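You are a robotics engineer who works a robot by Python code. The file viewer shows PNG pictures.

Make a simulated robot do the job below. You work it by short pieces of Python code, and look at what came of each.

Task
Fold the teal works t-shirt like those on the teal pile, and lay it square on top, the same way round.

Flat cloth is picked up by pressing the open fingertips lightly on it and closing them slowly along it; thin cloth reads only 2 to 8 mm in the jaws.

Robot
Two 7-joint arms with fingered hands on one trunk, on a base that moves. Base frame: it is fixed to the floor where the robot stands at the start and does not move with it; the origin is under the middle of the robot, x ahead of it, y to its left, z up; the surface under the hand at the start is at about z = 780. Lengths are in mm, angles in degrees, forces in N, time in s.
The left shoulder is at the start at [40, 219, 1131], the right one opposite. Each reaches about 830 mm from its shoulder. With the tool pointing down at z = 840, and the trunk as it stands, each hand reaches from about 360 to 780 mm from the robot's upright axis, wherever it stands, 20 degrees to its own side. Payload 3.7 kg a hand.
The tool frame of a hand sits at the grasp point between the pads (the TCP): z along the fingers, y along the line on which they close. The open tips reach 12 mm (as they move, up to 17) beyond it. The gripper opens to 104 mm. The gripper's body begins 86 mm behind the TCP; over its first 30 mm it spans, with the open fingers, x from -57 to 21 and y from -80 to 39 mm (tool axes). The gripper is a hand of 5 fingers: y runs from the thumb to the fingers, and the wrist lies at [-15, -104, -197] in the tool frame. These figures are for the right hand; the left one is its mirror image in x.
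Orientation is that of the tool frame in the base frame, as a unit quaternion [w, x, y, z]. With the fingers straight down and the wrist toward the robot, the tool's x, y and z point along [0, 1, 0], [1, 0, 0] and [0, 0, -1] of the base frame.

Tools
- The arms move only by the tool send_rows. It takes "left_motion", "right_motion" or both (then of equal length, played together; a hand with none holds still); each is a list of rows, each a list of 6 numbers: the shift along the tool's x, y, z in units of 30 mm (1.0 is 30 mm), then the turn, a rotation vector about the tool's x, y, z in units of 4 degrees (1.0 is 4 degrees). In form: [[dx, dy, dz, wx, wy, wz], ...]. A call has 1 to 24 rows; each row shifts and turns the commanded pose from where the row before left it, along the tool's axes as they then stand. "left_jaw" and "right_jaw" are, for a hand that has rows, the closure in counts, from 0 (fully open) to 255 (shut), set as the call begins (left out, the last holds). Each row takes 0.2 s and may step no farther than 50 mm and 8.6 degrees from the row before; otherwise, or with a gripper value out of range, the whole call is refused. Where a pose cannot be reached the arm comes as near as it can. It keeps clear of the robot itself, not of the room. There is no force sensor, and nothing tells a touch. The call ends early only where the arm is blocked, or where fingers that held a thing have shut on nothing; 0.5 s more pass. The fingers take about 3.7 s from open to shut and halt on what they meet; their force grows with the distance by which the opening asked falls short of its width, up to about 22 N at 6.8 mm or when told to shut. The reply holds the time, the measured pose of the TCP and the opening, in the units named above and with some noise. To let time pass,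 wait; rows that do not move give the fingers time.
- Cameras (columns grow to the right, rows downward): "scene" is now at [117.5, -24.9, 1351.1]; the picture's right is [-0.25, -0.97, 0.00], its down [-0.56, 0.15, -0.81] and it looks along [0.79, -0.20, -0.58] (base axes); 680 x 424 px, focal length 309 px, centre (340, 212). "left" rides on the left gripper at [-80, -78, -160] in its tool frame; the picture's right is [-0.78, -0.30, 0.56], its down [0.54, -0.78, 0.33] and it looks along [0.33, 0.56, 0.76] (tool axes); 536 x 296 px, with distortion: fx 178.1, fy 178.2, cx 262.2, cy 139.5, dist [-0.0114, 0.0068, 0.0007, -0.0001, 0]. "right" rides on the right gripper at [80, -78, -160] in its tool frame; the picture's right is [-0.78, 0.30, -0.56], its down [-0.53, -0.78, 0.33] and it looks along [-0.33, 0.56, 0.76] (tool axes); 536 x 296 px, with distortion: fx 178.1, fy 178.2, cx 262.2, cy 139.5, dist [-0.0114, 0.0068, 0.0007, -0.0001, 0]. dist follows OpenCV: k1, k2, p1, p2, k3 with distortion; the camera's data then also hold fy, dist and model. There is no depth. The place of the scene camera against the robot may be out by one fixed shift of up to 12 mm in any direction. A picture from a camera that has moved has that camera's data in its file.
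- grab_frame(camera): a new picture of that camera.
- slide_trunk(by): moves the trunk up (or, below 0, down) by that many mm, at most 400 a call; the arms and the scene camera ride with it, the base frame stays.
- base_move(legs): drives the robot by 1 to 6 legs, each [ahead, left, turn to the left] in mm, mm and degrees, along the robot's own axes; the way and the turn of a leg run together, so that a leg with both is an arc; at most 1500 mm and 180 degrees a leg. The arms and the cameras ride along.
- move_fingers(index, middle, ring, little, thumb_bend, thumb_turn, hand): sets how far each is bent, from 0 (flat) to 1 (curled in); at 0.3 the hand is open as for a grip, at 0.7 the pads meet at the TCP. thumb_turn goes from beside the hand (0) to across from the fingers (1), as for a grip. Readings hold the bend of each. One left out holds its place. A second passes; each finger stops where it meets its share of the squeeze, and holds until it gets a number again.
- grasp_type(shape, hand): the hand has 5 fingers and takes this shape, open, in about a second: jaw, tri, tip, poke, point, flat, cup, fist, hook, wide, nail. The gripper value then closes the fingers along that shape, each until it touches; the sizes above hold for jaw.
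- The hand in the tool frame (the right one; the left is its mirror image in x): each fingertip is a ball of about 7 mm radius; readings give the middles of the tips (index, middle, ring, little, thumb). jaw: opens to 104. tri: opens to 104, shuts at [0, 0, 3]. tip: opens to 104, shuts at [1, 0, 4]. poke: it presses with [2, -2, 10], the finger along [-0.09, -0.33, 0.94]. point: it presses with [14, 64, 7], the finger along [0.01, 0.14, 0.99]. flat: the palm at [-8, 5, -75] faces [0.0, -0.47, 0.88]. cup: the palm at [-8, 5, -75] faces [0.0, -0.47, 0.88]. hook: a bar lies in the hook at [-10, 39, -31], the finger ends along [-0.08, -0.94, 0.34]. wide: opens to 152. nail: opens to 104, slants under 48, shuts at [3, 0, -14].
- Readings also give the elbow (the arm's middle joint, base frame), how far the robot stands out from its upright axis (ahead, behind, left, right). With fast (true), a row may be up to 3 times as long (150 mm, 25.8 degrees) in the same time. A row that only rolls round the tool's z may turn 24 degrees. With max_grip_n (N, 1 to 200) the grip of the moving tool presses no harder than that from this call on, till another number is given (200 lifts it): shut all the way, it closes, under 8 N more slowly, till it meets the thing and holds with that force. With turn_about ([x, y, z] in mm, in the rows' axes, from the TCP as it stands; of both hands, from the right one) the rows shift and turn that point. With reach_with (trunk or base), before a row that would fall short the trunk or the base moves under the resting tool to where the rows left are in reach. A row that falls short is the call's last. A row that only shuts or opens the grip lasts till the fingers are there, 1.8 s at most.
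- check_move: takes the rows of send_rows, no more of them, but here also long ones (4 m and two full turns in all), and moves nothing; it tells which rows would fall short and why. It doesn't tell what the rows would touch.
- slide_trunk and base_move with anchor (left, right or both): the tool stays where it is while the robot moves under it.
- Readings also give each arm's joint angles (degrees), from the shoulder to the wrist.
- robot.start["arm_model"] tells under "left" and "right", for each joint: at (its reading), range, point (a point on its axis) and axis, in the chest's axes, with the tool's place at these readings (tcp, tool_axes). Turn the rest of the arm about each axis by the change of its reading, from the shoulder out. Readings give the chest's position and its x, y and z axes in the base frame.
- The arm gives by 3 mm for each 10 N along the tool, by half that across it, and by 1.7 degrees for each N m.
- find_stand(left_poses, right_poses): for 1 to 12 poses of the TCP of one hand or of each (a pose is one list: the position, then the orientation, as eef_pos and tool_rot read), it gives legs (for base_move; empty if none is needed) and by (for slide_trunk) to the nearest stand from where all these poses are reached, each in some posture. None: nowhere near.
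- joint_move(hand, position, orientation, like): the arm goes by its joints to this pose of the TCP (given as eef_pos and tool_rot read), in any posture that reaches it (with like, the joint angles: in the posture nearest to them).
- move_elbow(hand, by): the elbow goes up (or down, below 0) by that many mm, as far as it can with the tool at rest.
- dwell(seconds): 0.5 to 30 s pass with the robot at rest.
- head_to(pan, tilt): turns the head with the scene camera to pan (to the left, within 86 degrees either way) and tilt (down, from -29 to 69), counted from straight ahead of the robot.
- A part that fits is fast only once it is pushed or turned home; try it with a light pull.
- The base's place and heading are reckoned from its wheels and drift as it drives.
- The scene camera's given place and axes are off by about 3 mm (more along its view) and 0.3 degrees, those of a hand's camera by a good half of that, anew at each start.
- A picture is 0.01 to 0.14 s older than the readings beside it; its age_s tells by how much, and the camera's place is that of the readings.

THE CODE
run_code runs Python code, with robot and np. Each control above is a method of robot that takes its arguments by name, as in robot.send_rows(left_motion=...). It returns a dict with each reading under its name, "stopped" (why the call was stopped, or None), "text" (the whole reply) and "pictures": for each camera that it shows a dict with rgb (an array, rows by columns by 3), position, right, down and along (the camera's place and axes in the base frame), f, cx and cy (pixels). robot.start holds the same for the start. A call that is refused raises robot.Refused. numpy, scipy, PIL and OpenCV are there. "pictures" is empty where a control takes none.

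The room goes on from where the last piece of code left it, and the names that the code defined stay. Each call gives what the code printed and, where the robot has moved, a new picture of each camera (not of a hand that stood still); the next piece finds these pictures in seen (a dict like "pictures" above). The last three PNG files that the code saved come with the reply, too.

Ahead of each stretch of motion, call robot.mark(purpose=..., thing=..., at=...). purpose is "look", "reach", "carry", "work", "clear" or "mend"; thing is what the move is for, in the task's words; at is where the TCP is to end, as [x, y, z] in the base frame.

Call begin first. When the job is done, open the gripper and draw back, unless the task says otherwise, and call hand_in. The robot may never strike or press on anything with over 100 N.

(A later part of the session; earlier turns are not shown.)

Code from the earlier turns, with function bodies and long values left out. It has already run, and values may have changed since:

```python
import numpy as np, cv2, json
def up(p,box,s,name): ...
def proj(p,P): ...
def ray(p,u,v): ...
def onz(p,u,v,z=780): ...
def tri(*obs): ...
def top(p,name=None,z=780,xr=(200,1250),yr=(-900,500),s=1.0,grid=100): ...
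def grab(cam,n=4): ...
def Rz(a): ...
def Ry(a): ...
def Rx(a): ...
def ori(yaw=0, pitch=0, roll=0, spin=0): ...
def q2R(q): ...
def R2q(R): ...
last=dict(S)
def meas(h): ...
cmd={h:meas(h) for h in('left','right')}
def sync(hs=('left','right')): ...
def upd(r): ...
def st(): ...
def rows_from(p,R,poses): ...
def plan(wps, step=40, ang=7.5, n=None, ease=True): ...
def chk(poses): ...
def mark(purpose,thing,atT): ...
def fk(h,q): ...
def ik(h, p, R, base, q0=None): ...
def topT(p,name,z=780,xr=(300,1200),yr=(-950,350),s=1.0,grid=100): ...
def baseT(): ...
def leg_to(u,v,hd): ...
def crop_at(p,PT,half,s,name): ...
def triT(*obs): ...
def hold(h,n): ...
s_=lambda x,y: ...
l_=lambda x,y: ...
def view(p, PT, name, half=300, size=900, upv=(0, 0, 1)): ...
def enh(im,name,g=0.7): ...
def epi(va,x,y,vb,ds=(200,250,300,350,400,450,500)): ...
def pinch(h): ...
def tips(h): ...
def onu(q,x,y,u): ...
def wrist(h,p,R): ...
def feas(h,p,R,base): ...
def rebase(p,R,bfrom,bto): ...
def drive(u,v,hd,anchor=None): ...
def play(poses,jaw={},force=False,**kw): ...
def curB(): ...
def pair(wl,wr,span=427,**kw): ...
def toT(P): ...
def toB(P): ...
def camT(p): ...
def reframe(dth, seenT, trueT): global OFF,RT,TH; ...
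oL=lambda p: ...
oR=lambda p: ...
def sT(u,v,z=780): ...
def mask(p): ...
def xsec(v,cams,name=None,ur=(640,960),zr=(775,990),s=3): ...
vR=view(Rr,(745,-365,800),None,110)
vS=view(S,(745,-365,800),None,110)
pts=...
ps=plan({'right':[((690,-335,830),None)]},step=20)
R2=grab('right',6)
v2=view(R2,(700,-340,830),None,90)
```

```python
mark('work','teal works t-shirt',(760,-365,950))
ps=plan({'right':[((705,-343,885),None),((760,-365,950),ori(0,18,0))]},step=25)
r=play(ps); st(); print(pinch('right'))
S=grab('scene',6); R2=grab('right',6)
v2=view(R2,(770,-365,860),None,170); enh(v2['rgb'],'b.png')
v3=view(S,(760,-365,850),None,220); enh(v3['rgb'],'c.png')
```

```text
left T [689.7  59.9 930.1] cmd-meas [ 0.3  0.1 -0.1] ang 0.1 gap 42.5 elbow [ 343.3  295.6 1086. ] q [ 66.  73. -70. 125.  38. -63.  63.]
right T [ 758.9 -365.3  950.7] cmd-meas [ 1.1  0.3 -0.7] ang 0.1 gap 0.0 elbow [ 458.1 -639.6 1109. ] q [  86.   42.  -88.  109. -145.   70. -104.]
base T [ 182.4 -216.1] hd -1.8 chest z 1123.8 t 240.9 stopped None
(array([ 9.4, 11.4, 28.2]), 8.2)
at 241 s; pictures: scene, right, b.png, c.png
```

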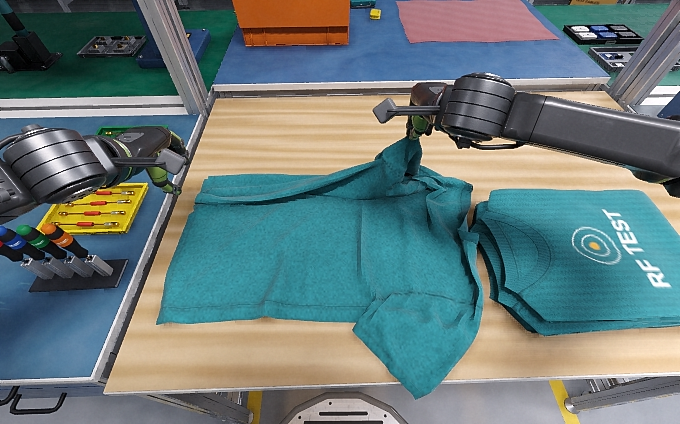

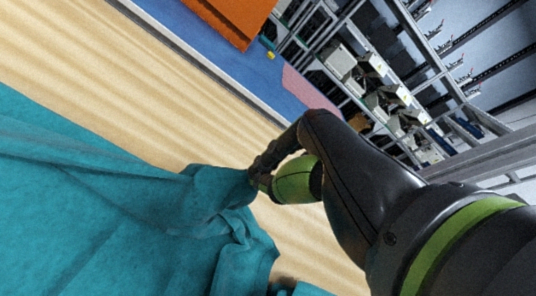

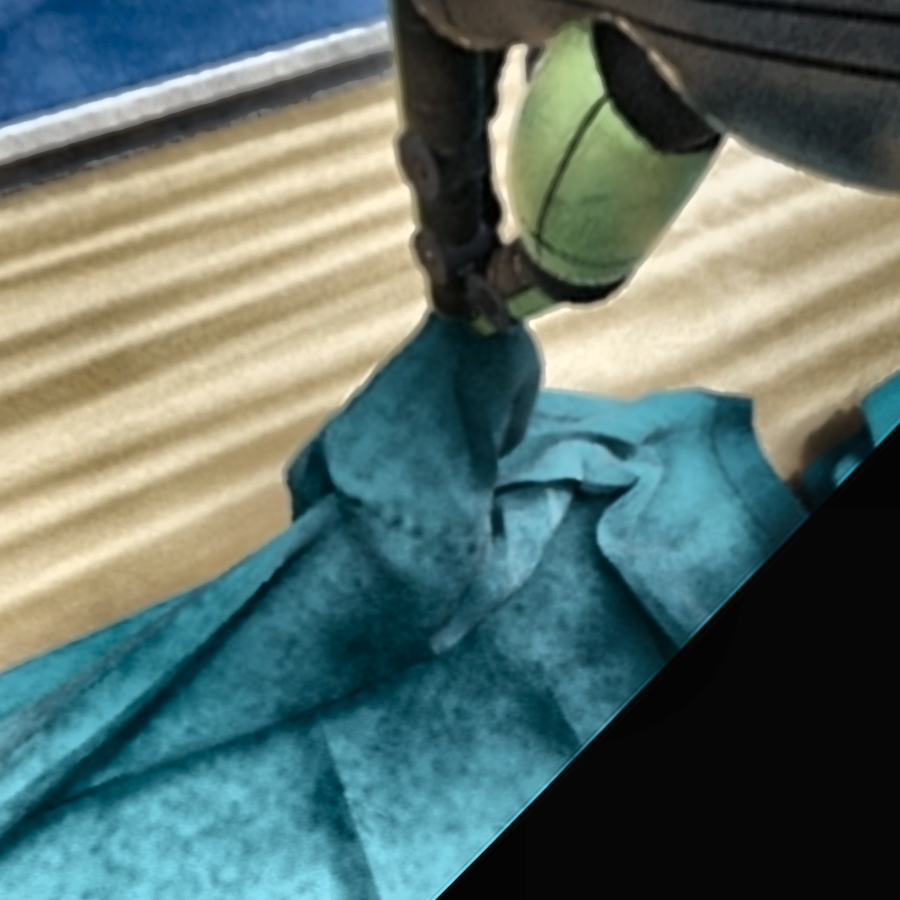

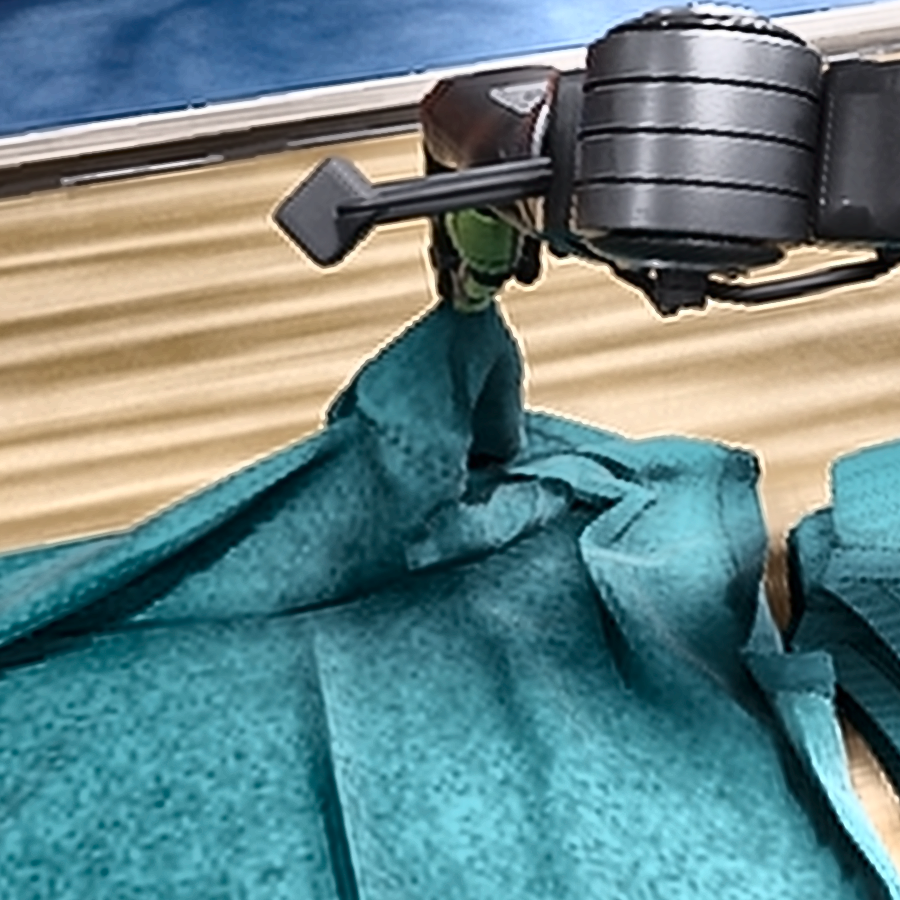

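```python
mark('work','teal works t-shirt',(885,-385,955))
ps=plan({'right':[((825,-377,968),None),((885,-385,955),ori(0,26,0))]},step=25)
r=play(ps); st(); print(pinch('right'))
S=grab('scene',6); R2=grab('right',6)
topT(S,'t.png',785,(300,1100),(-850,250),1.0,100)
v2=view(R2,(840,-380,850),None,190); enh(v2['rgb'],'b.png')
v3=view(S,(820,-365,850),None,220); enh(v3['rgb'],'c.png')
```

```text
left T [689.6  59.9 930.2] cmd-meas [ 0.4  0.1 -0.2] ang 0.1 gap 42.5 elbow [ 343.3  295.6 1086. ] q [ 66.  73. -70. 125.  38. -63.  63.]
right T [ 884.  -385.7  956.4] cmd-meas [ 1.   0.7 -1.4] ang 0.4 gap 0.0 elbow [ 486.1 -600.2 1098.8] q [  85.   33.  -88.   81. -150.   52. -112.]
base T [ 182.4 -216.1] hd -1.8 chest z 1123.8 t 243.2 stopped None
(array([ 9.4, 11.4, 28.2]), 8.2)
at 244 s; pictures: scene, right, t.png, b.png, c.png
```

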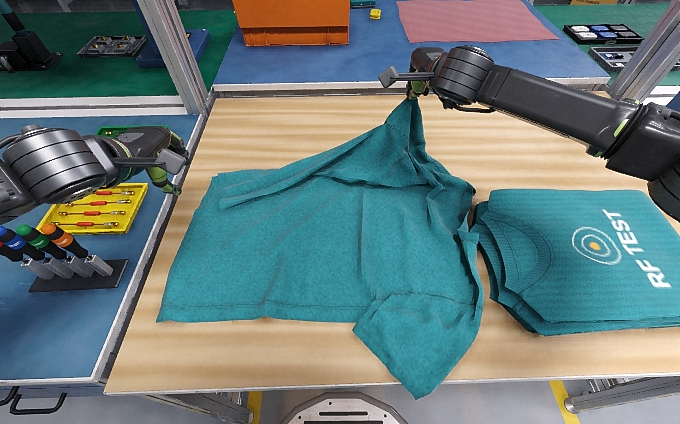

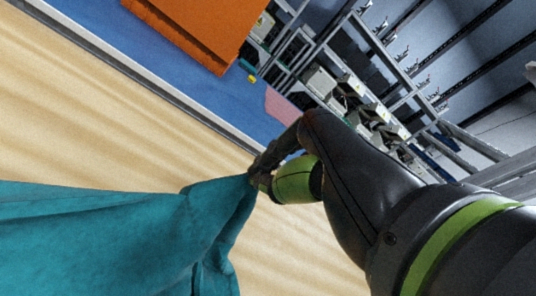

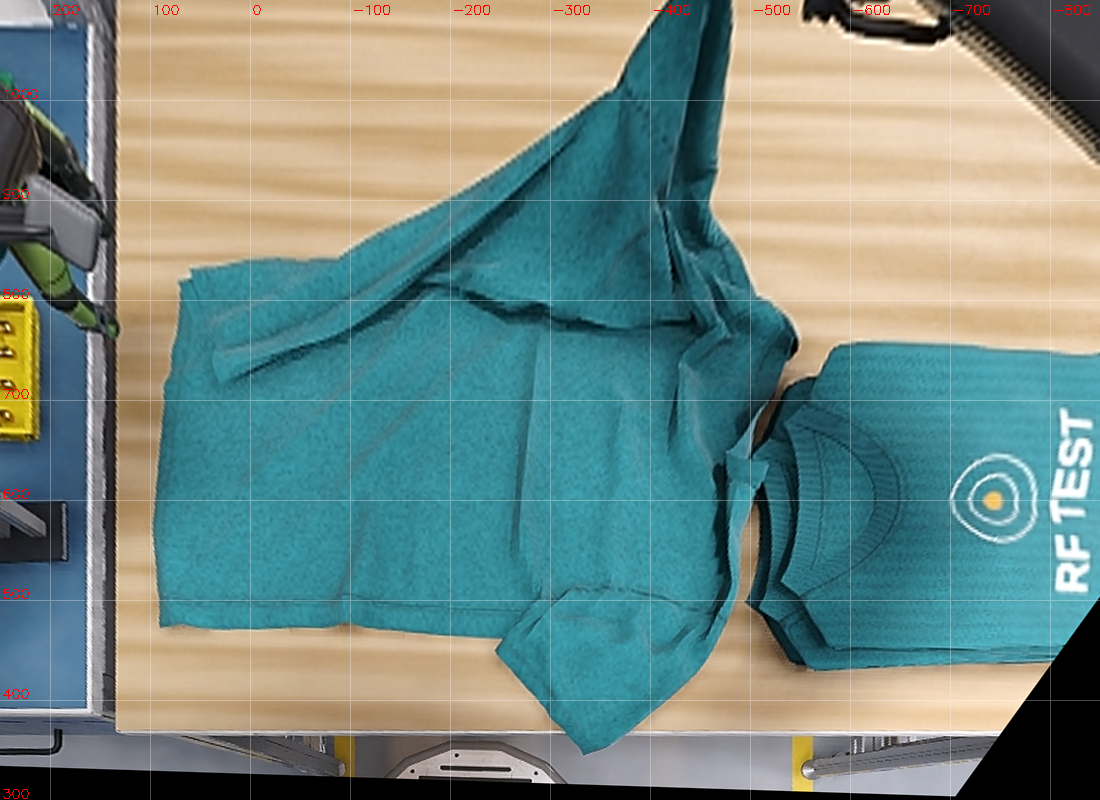

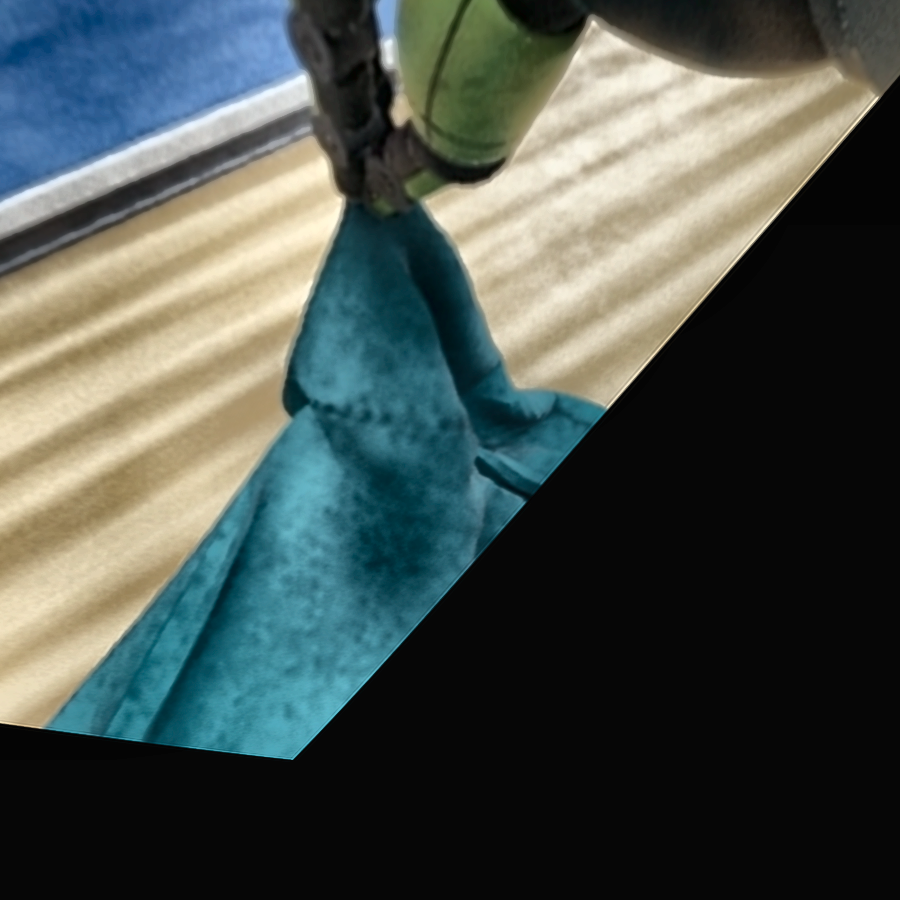

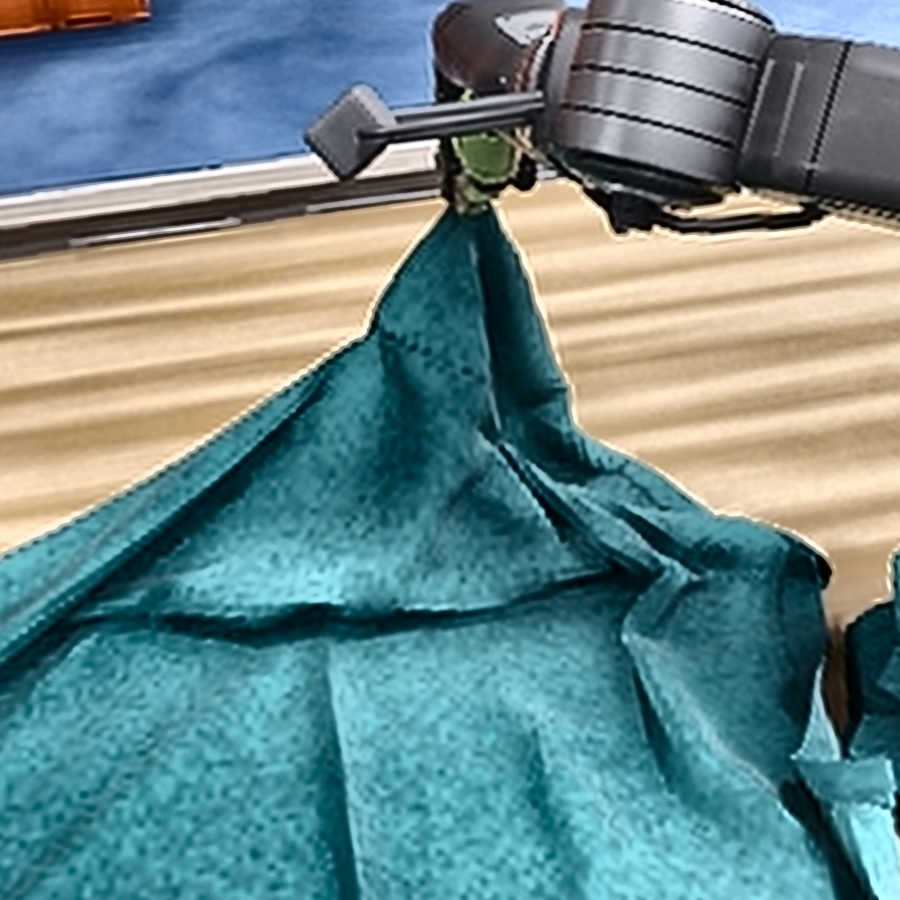

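```python
mark('work','teal works t-shirt',(672,-350,820))
ps=plan({'right':[((825,-372,945),None),((755,-360,922),None),((702,-353,875),None),((672,-350,820),ori(0,18,0))]},step=22)
print(chk(ps)[:200])
r=play(ps); st(); print(pinch('right'))
S=grab('scene',6); R2=grab('right',6); L=grab('left',6)
topT(S,'t.png',785,(300,1100),(-850,250),1.0,100)
v2=view(R2,(740,-340,800),None,190); enh(v2['rgb'],'b.png')
v3=view(L,(760,20,790),None,140); enh(v3['rgb'],'c.png')
```

```text
every row is in reach
right fingertips at the last pose, as now bent (base frame): [[748.0, -134.0, 818.0], [754.0, -146.0, 816.0], [756.0, -167.0, 820.0], [757.0, -181.0, 832.0], [743.0, -142.0, 816.
left T [689.7  60.1 930.1] cmd-meas [ 0.3 -0.1 -0.1] ang 0.1 gap 42.5 elbow [ 343.6  296.3 1090.9] q [ 69.  73. -73. 125.  38. -63.  64.]
right T [ 671.2 -350.4  820.7] cmd-meas [ 0.8  0.4 -0.7] ang 0.3 gap 0.0 elbow [ 501.8 -543.3 1210. ] q [ 110.   20. -147.  121. -164.   66.  -42.]
base T [ 182.4 -216.2] hd -1.8 chest z 1123.6 t 247.2 stopped None
(array([ 9.4, 11.4, 28.2]), 8.2)
at 248 s; pictures: scene, right, t.png, b.png, c.png
```

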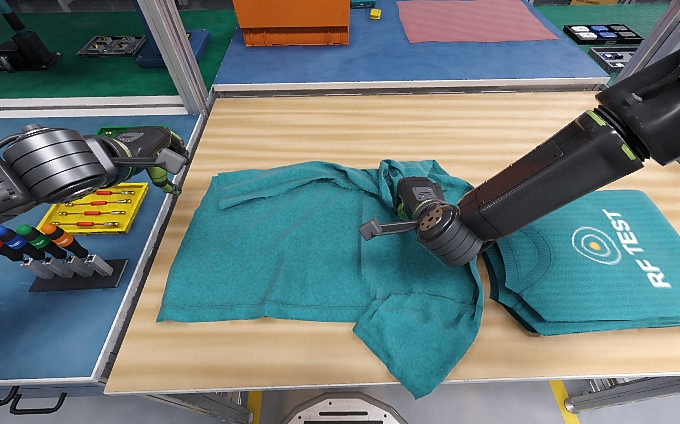

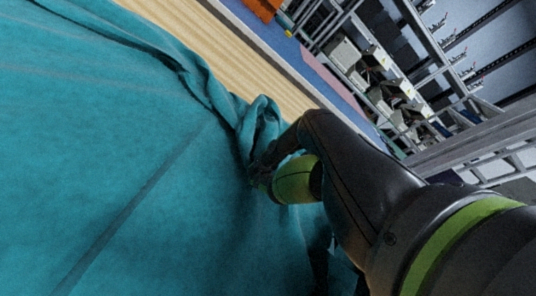

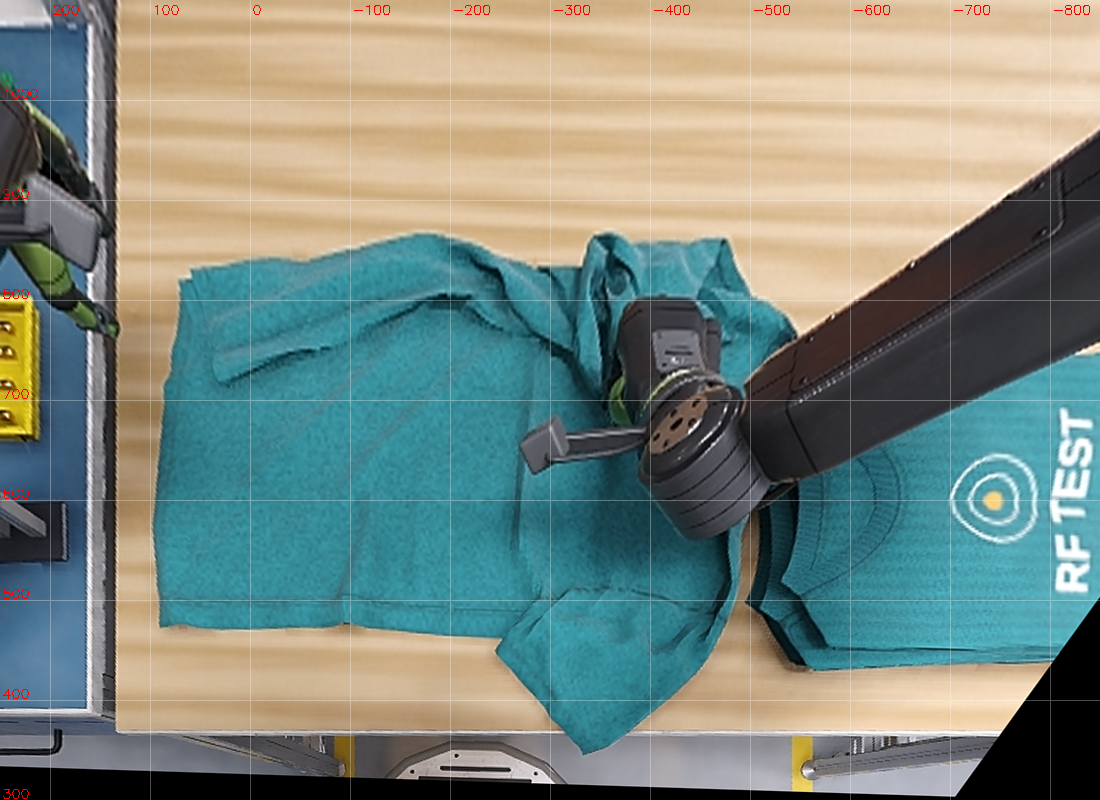

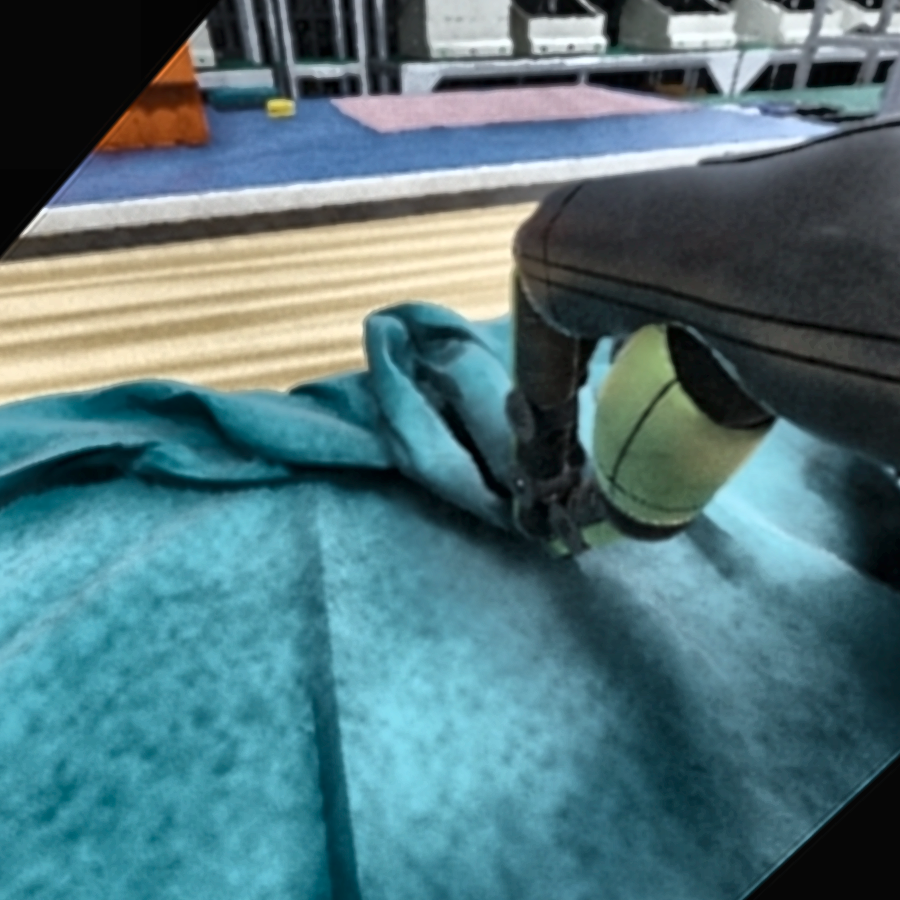

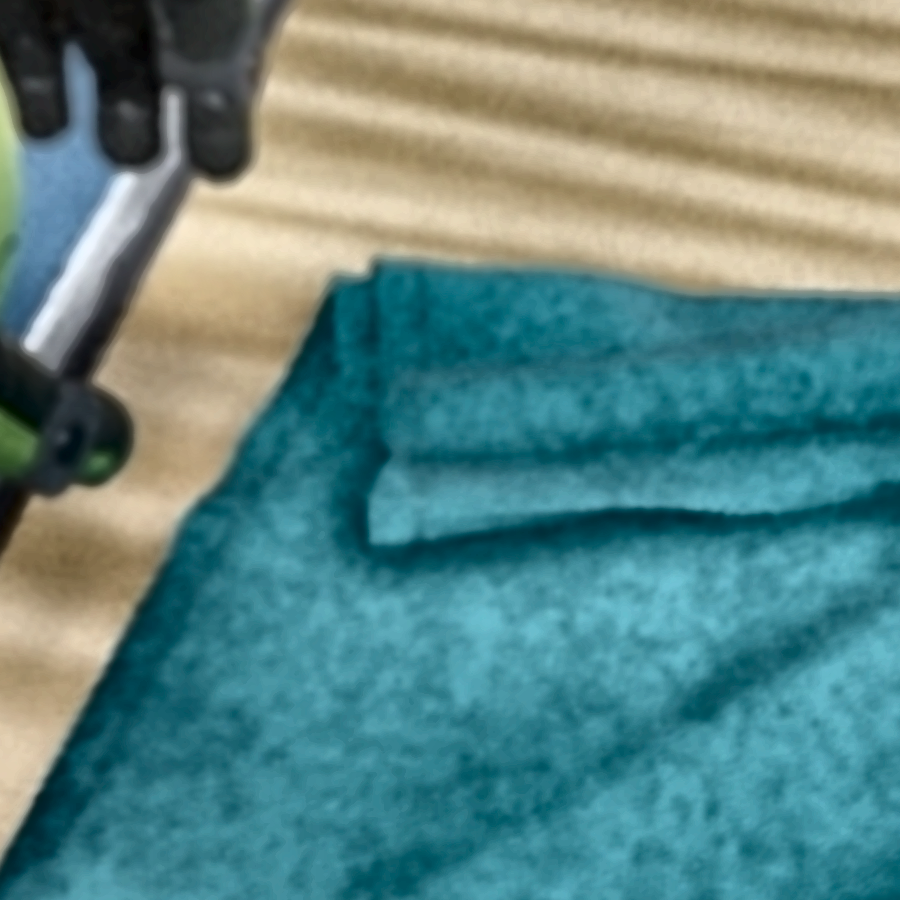

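```python
S=grab('scene',10); L=grab('left',10)
vL=view(L,(745,20,790),None,80); enh(vL['rgb'],'b.png')
vS=view(S,(745,20,790),None,80); enh(vS['rgb'],'c.png')
```

```text
at 248 s; pictures: b.png, c.png
```

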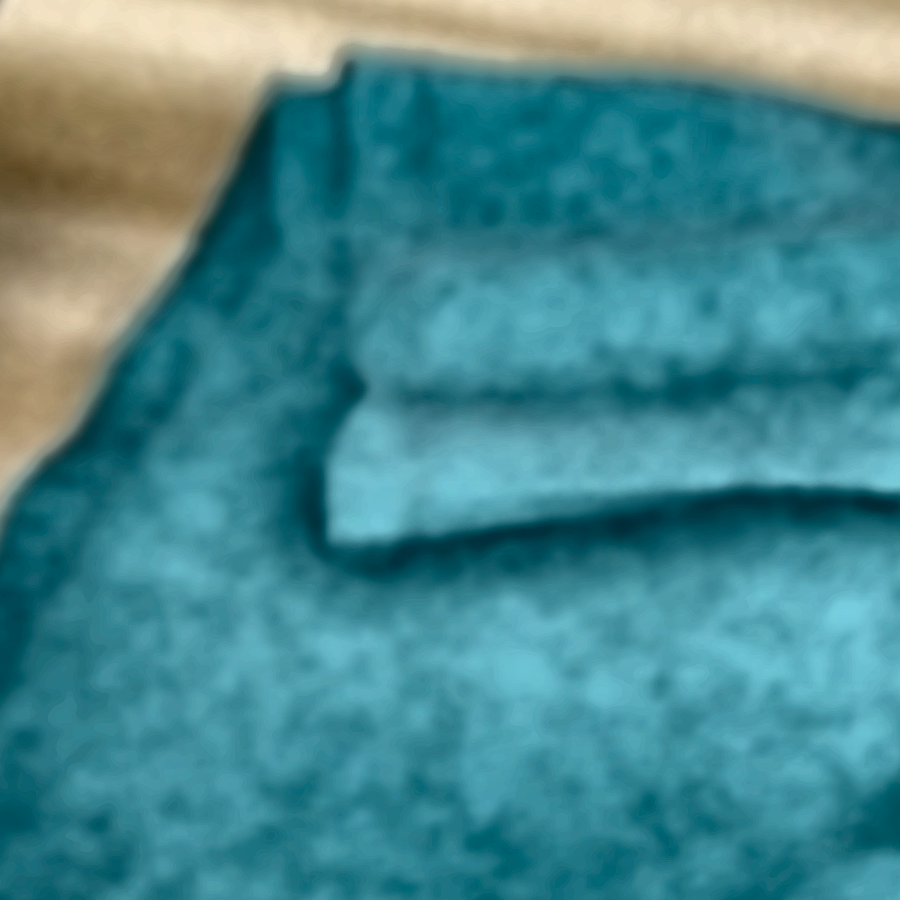

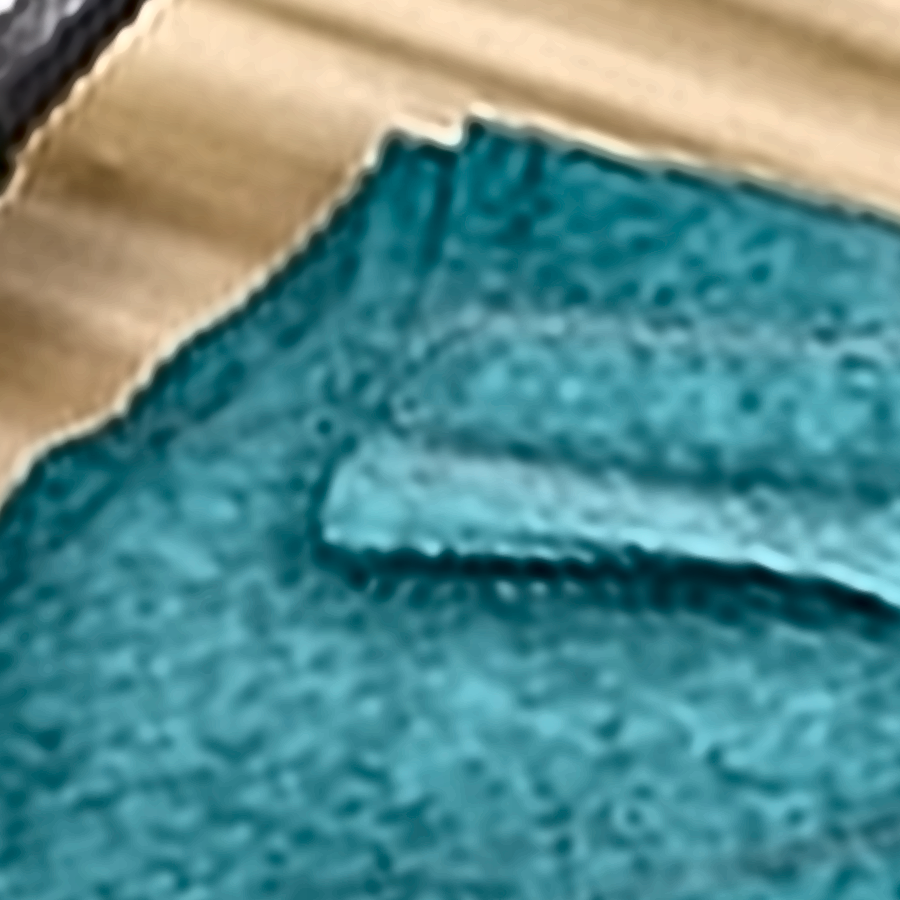

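```python
pts={'corner':((330,543),(322,540)),'notch':((368,390),(375,435)),'fold in':((272,88),(390,133)),'fold out':((345,58),(470,113)),'hemnotch':((75,438),(120,410))}
for k,(a,b) in pts.items(): print(k,tri((vL,*a),(vS,*b)), onz(vL,*a,795), onz(vS,*b,795))
print(tips('left')); print(np.array(last['left_fingertips']))
```

```text
corner (array([734.4,  40.7, 766.5]), [0.1, 0.1]) [719.1  34.8 795. ] [711.2  27.3 795. ]
notch (array([767.6,  44.3, 764.7]), [3.4, 3.4]) [751.   36.4 795. ] [737.8  31.2 795. ]
fold in (array([847.1,  85.5, 760.2]), [1.6, 1.6]) [817.6  73.3 795. ] [810.3  66.7 795. ]
fold out (array([849.2,  68.5, 771.1]), [1.7, 1.7]) [828.8  61.2 795. ] [822.4  55.9 795. ]
hemnotch (array([751.6,  96.3, 758.7]), [1.9, 1.9]) [729.5  83.9 795. ] [722.5  74.4 795. ]
[[718.7  54.2 933.3]
 [718.2  71.2 932.8]
 [718.   88.4 937.9]
 [717.  102.9 949.9]
 [661.7  59.7 919. ]]
[[ -5.9  28.9   4.4]
 [ 11.1  28.3   4.8]
 [ 28.3  29.4  -0.2]
 [ 42.8  31.6 -12. ]
 [ -0.4 -29.9   3.5]]
at 248 s; pictures: none, as the robot has not moved
```

```python
mark('reach','teal works t-shirt',(735,17,798))
ps=plan({'left':[((728,24,850),ori(8,5,0)),((735,17,798),None)]},step=32)
r=play(ps); print(tips('left'))
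L=grab('left',6); vL=view(L,(735,17,795),None,80); enh(vL['rgb'],'a.png')
r=play({'left':hold('left',10)},jaw={'left':255}); st(); print(pinch('left'))
L=grab('left',6); vL=view(L,(735,17,795),None,80); enh(vL['rgb'],'b.png')
```

```text
[[764.5  15.  796.9]
 [761.6  31.8 796.5]
 [759.8  48.9 801.6]
 [759.   63.4 813.5]
 [706.   13.3 792.9]]
left T [734.8  17.2 799.2] cmd-meas [ 0.2 -0.2 -1.2] ang 0.2 gap 0.0 elbow [ 422.1  235.4 1029.2] q [ 62.  52. -79. 104.  30. -66.  72.]
right T [ 671.2 -350.4  821.2] cmd-meas [ 0.8  0.4 -1.2] ang 0.3 gap 0.0 elbow [ 501.8 -543.3 1210. ] q [ 110.   20. -147.  121. -164.   66.  -42.]
base T [ 182.4 -216.1] hd -1.8 chest z 1123.7 t 253.7 stopped None
(array([18.4, 19.7, 29. ]), 16.6)
at 254 s; pictures: scene, left, a.png, b.png
```

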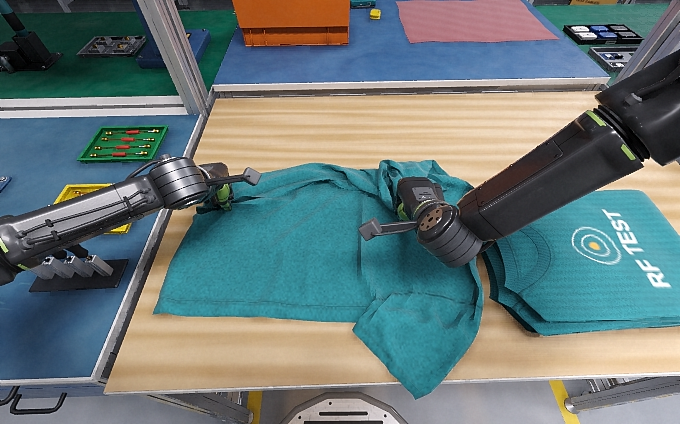

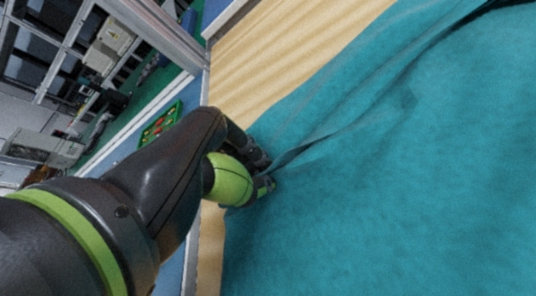

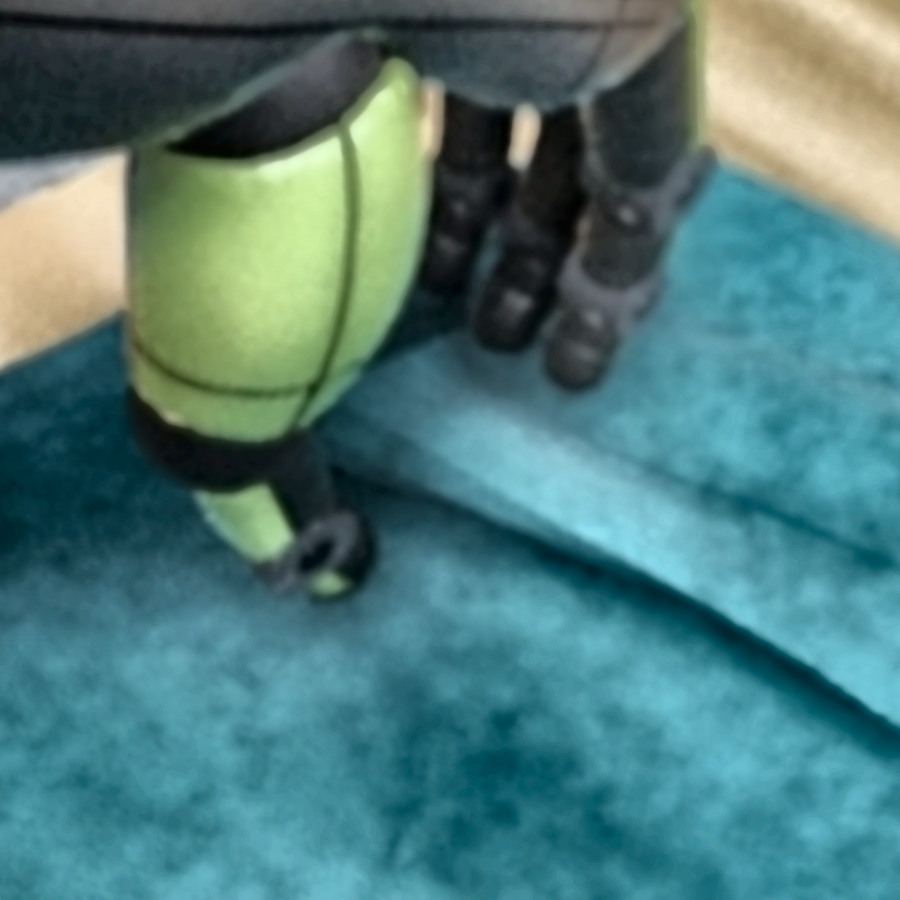

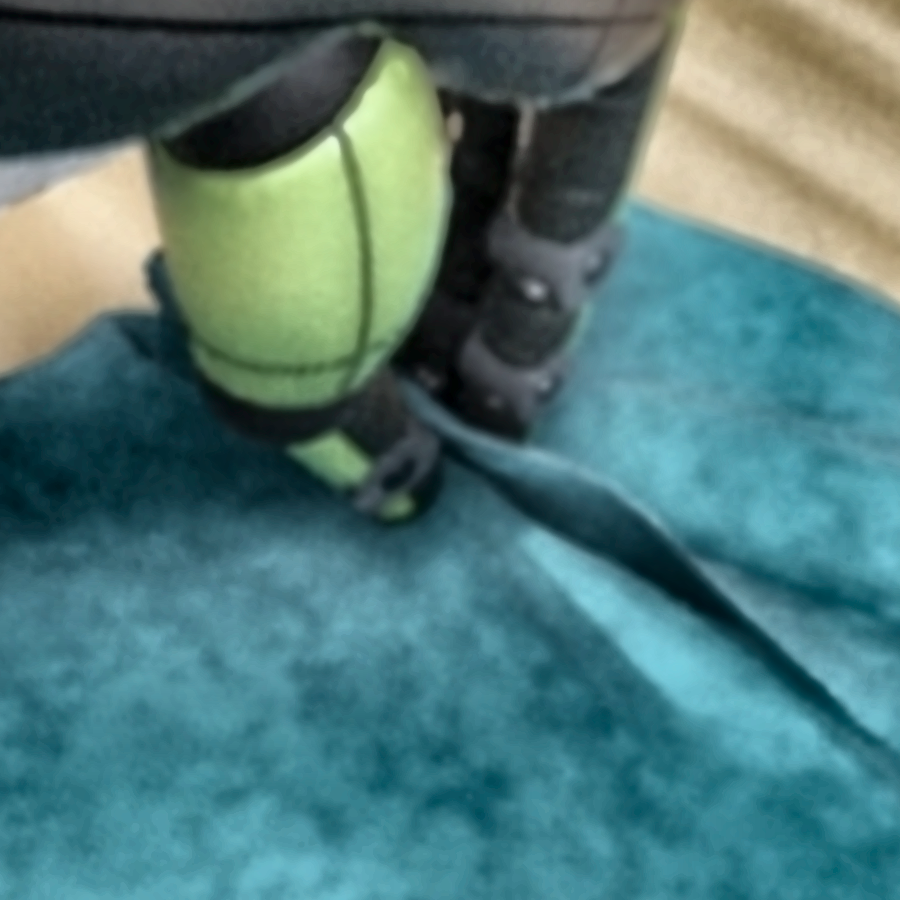

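```python
mark('mend','teal works t-shirt',(733,19,806))
p0,R0_=cmd['left']
ps={'left':hold('left',2)+[(p0+np.array([-1,1,4.]),R0_),(p0+np.array([-2,2,8.]),R0_)]}
r=play(ps,jaw={'left':200}); print(pinch('left')); print(tips('left'))
L=grab('left',6); vL=view(L,(735,17,795),None,80); enh(vL['rgb'],'b.png')
S=grab('scene',6); vS=view(S,(735,17,795),None,110); enh(vS['rgb'],'c.png')
```

```text
(array([18. , 22. , 33.2]), 17.2)
[[748.4  14.7 804.4]
 [746.3  32.5 804.1]
 [743.   47.9 806.5]
 [742.   62.5 819.2]
 [730.6  17.1 805.7]]
at 256 s; pictures: scene, left, b.png, c.png
```

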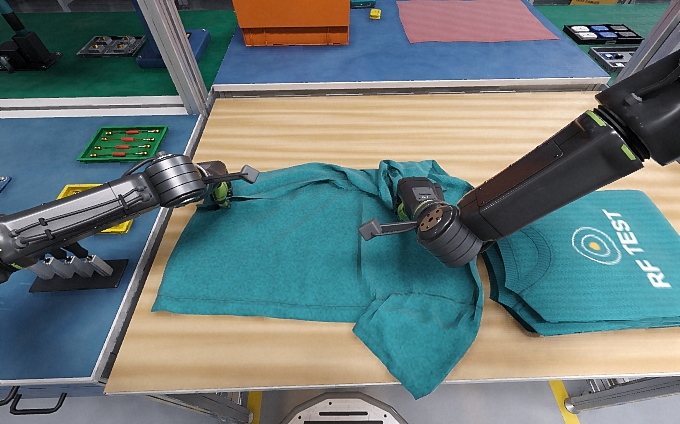

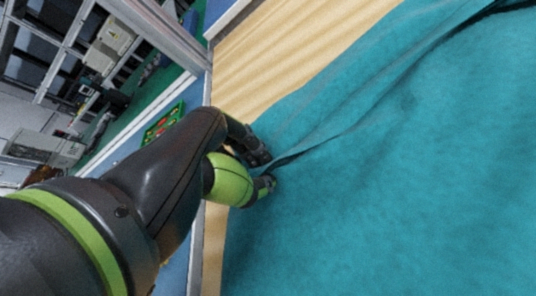

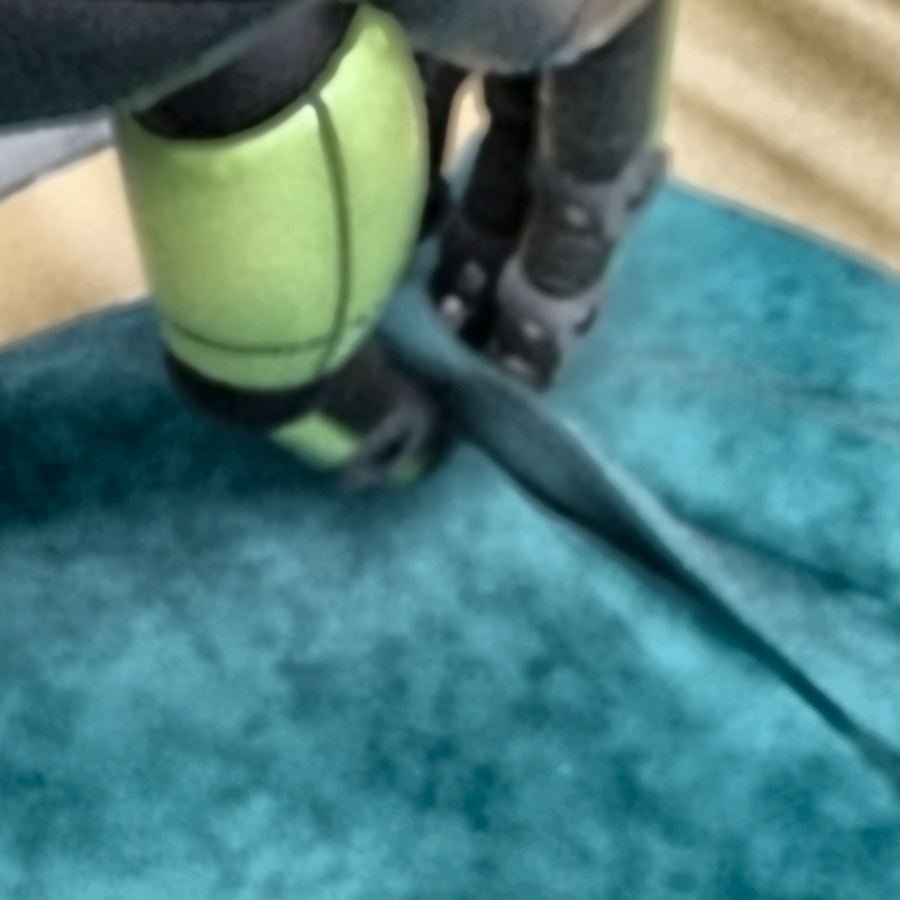

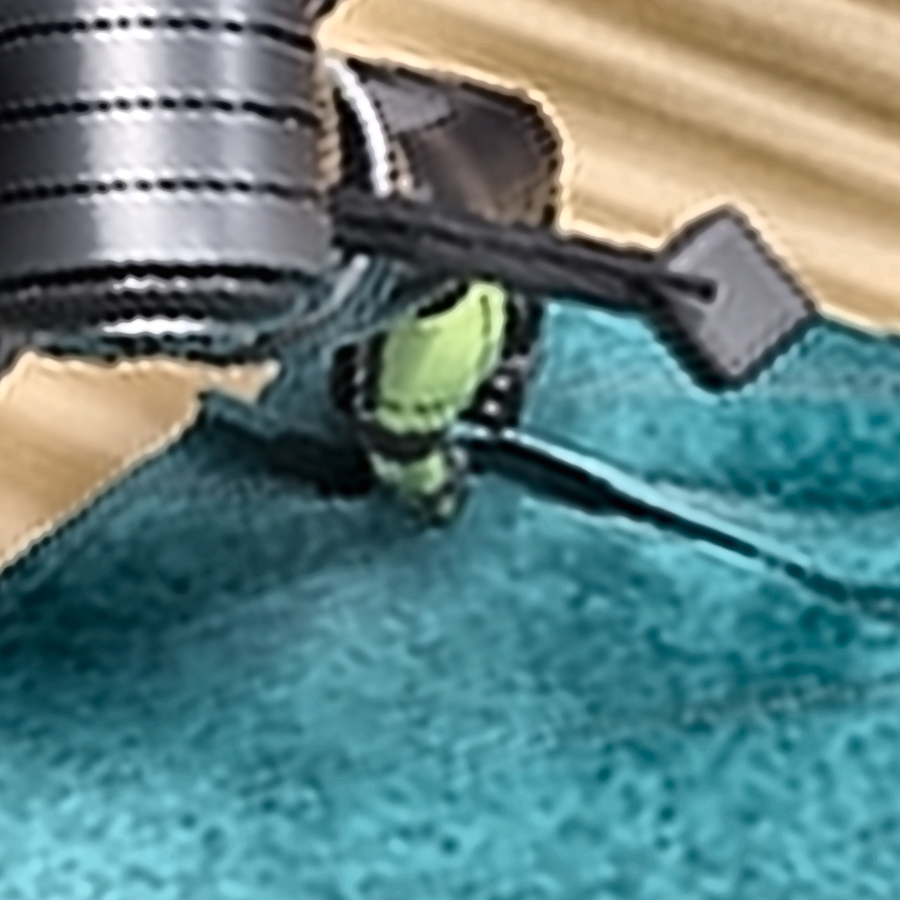

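```python
print(last['text'][:1500])
g=robot.grab_frame(camera='left'); print(g['text'][:1500])
```

```text
time_s: 255.6
left_eef_pos: [697.3, 230.1, 805.6]
left_tool_rot: [0.023, 0.535, 0.844, 0.037]
left_finger_gap: 16.8
left_shape: jaw
left_bend: [0.66, 0.65, 0.65, 0.65, 0.78, 1.0]
left_fingertips: [[-6.0, 14.6, 2.5], [12.0, 14.9, 2.8], [27.7, 14.0, 0.3], [42.3, 16.2, -12.2], [-1.1, -2.5, -0.3]]
left_joint angles: [62.2, 53.2, -78.3, 105.4, 31.3, -66.6, 71.9]
left_elbow: [334.0, 347.0, 1032.0]
right_eef_pos: [747.8, -140.5, 821.1]
right_tool_rot: [0.095, 0.587, 0.794, 0.126]
right_finger_gap: 0.0
right_shape: jaw
right_bend: [0.71, 0.7, 0.72, 0.72, 0.7, 1.0]
right_fingertips: [[5.5, 1.2, 2.7], [-6.8, 3.3, 5.8], [-28.0, 0.1, -0.2], [-42.3, 1.1, -11.3], [-0.6, -5.9, 3.1]]
right_joint angles: [109.6, 19.9, -147.2, 120.9, -163.7, 65.9, -42.4]
right_elbow: [643.1, -375.0, 1210.0]
left joints allow a turn about the tool's z of: [200.0, -130.0]
trunk travel left (down, up): [-362.0, 109.0]
robot x, y, heading: [241.1, -157.3, 15.4]
stands out: [600.0, 370.0, 530.0, 390.0]
chest position: [242.3, -156.2, 1123.7]
chest axes: [[0.9641, 0.2656, -0.0021], [-0.2656, 0.9641, -0.0008], [0.0018, 0.0013, 1.0]]
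head pan, tilt: [0.0, 51.9]
taken
at 256 s; pictures: none, as the robot has not moved
```

```python
mark('work','teal works t-shirt',(690,-400,832))
ps=plan({'left':[((730,24,806),None),((722,42,803),None)],'right':[((680,-372,838),None),((690,-400,832),ori(0,14,0))]},step=10)
r=play(ps,jaw={'left':255}); st(); print(pinch('left'),pinch('right'))
S=grab('scene',6); R2=grab('right',6); L=grab('left',6)
topT(S,'t.png',785,(300,1100),(-850,250),1.0,100)
v2=view(R2,(740,-340,800),None,190); enh(v2['rgb'],'b.png')
```

```text
left T [721.9  41.9 803.3] cmd-meas [ 0.1  0.1 -0.3] ang 0.0 gap 8.5 elbow [ 402.3  253.  1038. ] q [ 61.  58. -78. 107.  32. -64.  72.]
right T [ 689.7 -400.8  832.3] cmd-meas [ 0.3  0.8 -0.3] ang 0.3 gap 0.0 elbow [ 459.4 -629.5 1184.1] q [ 106.   38. -138.  118. -161.   57.  -64.]
base T [ 182.4 -216.1] hd -1.8 chest z 1124.6 t 258.4 stopped None
(array([15.3, 17.8, 30.6]), 13.5) (array([ 9.4, 11.4, 28.2]), 8.2)
at 258 s; pictures: scene, right, left, t.png, b.png
```

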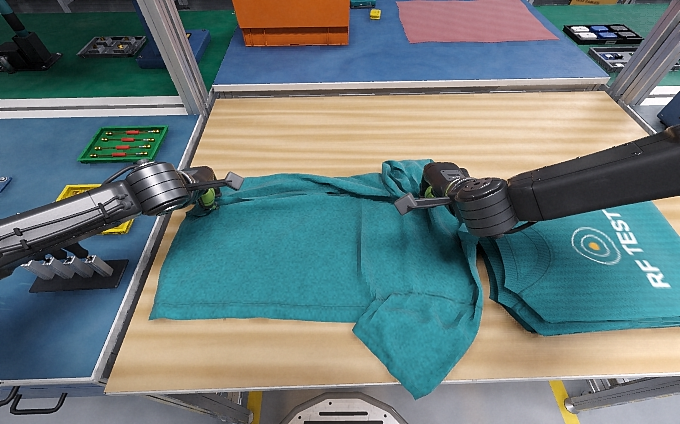

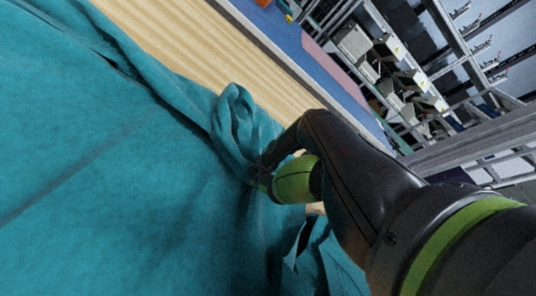

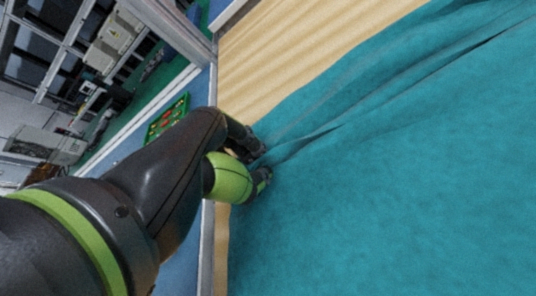

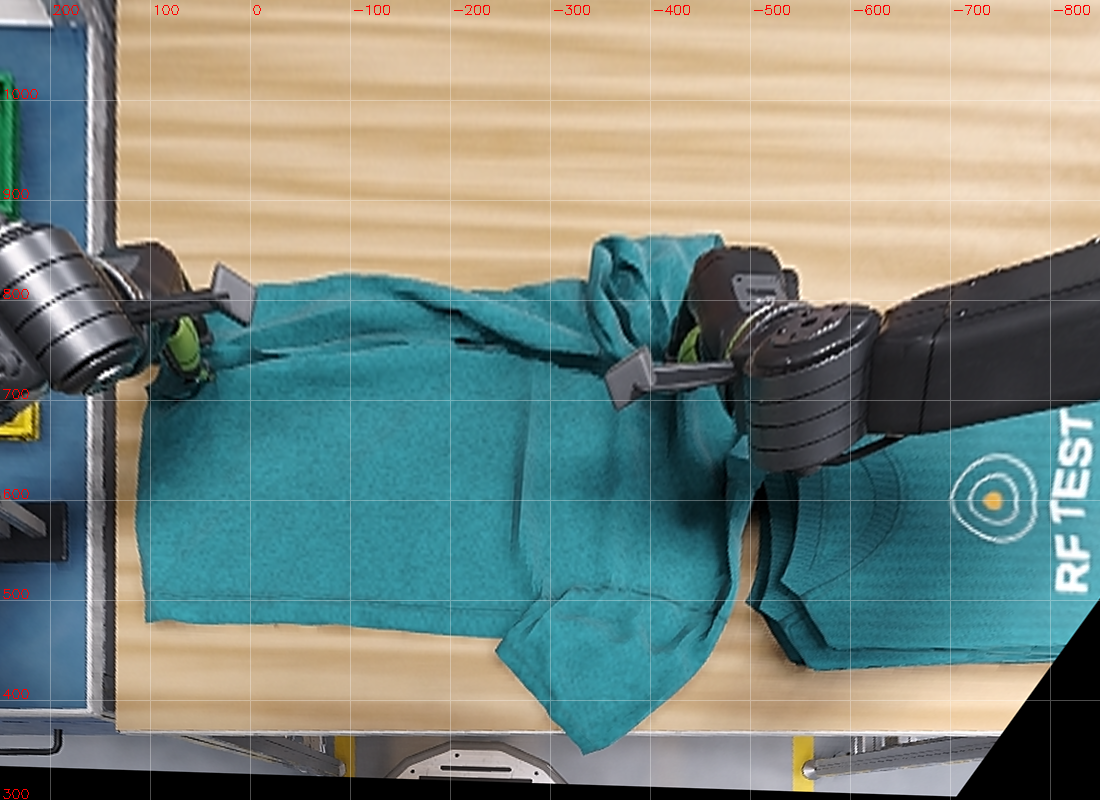

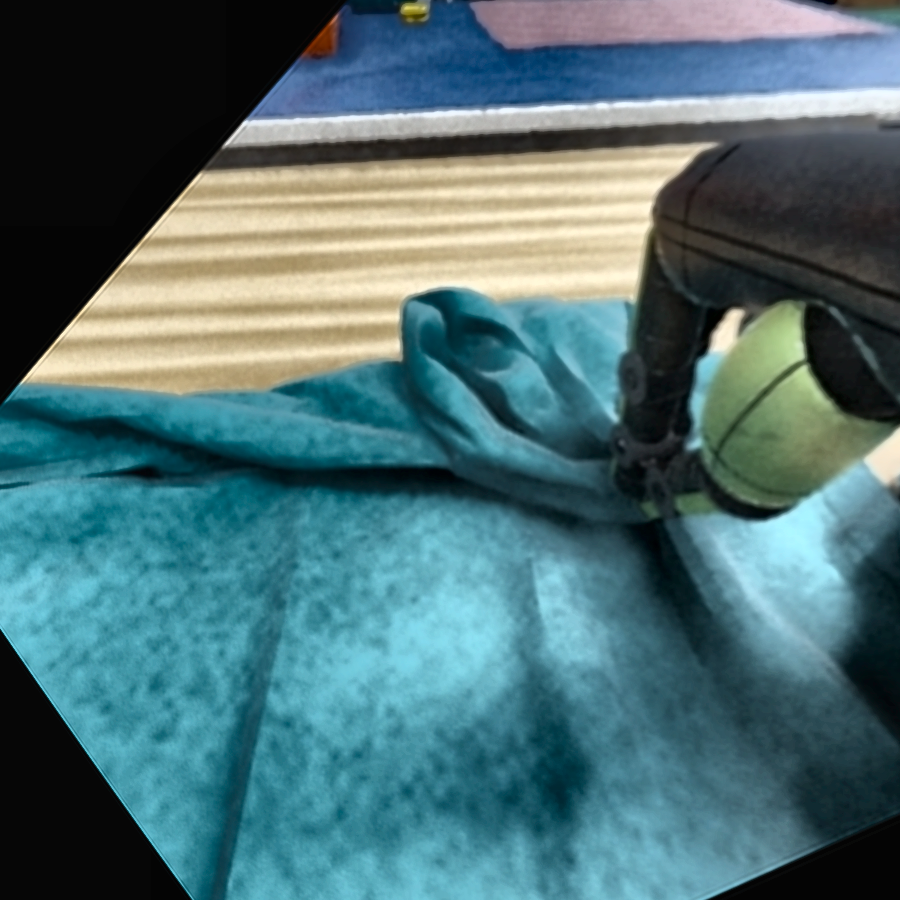

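```python
mark('work','teal works t-shirt',(632,-335,812))
ps=plan({'left':[((718,42,802),None),((712,40,801),None)],'right':[((660,-365,832),None),((632,-335,812),ori(0,10,0))]},step=15)
r=play(ps)
mark('clear','teal works t-shirt',(660,-420,930))
r=play({'left':hold('left',5),'right':hold('right',5)},jaw={'left':150,'right':150}); print(pinch('left'),pinch('right'))
ps=plan({'left':[((710,40,845),None),((660,50,915),ori(0,8,0))],'right':[((630,-338,860),None),((640,-430,935),ori(0,10,0))]},step=35)
r=play(ps); st(); print(pinch('left'),pinch('right'))
S=grab('scene',8); L=grab('left'); R2=grab('right',8)
topT(S,'t.png',785,(300,1000),(-950,250),1.0,100)
vR=view(R2,(750,-380,810),None,150); enh(vR['rgb'],'b.png')
vS=view(S,(750,-380,810),None,150); enh(vS['rgb'],'c.png')
```

```text
(array([57.5, 59.7, 64.2]), 58.0) (array([57.8, 58.8, 64.7]), 57.5)
left T [659.8  49.2 914.8] cmd-meas [0.2 0.8 0.2] ang 0.3 gap 42.8 elbow [ 346.1  294.6 1088.1] q [ 68.  72. -71. 127.  45. -68.  62.]
right T [ 639.2 -430.8  935.3] cmd-meas [ 0.8  0.8 -0.3] ang 0.1 gap 41.2 elbow [ 377.8 -699.5 1196.1] q [ 116.   57. -122.  132. -137.   63.  -92.]
base T [ 182.4 -216.1] hd -1.8 chest z 1124.6 t 264.3 stopped None
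(array([57.5, 59.7, 64.2]), 58.0) (array([57.8, 58.8, 64.7]), 57.5)
at 264 s; pictures: scene, right, left, t.png, b.png, c.png
```

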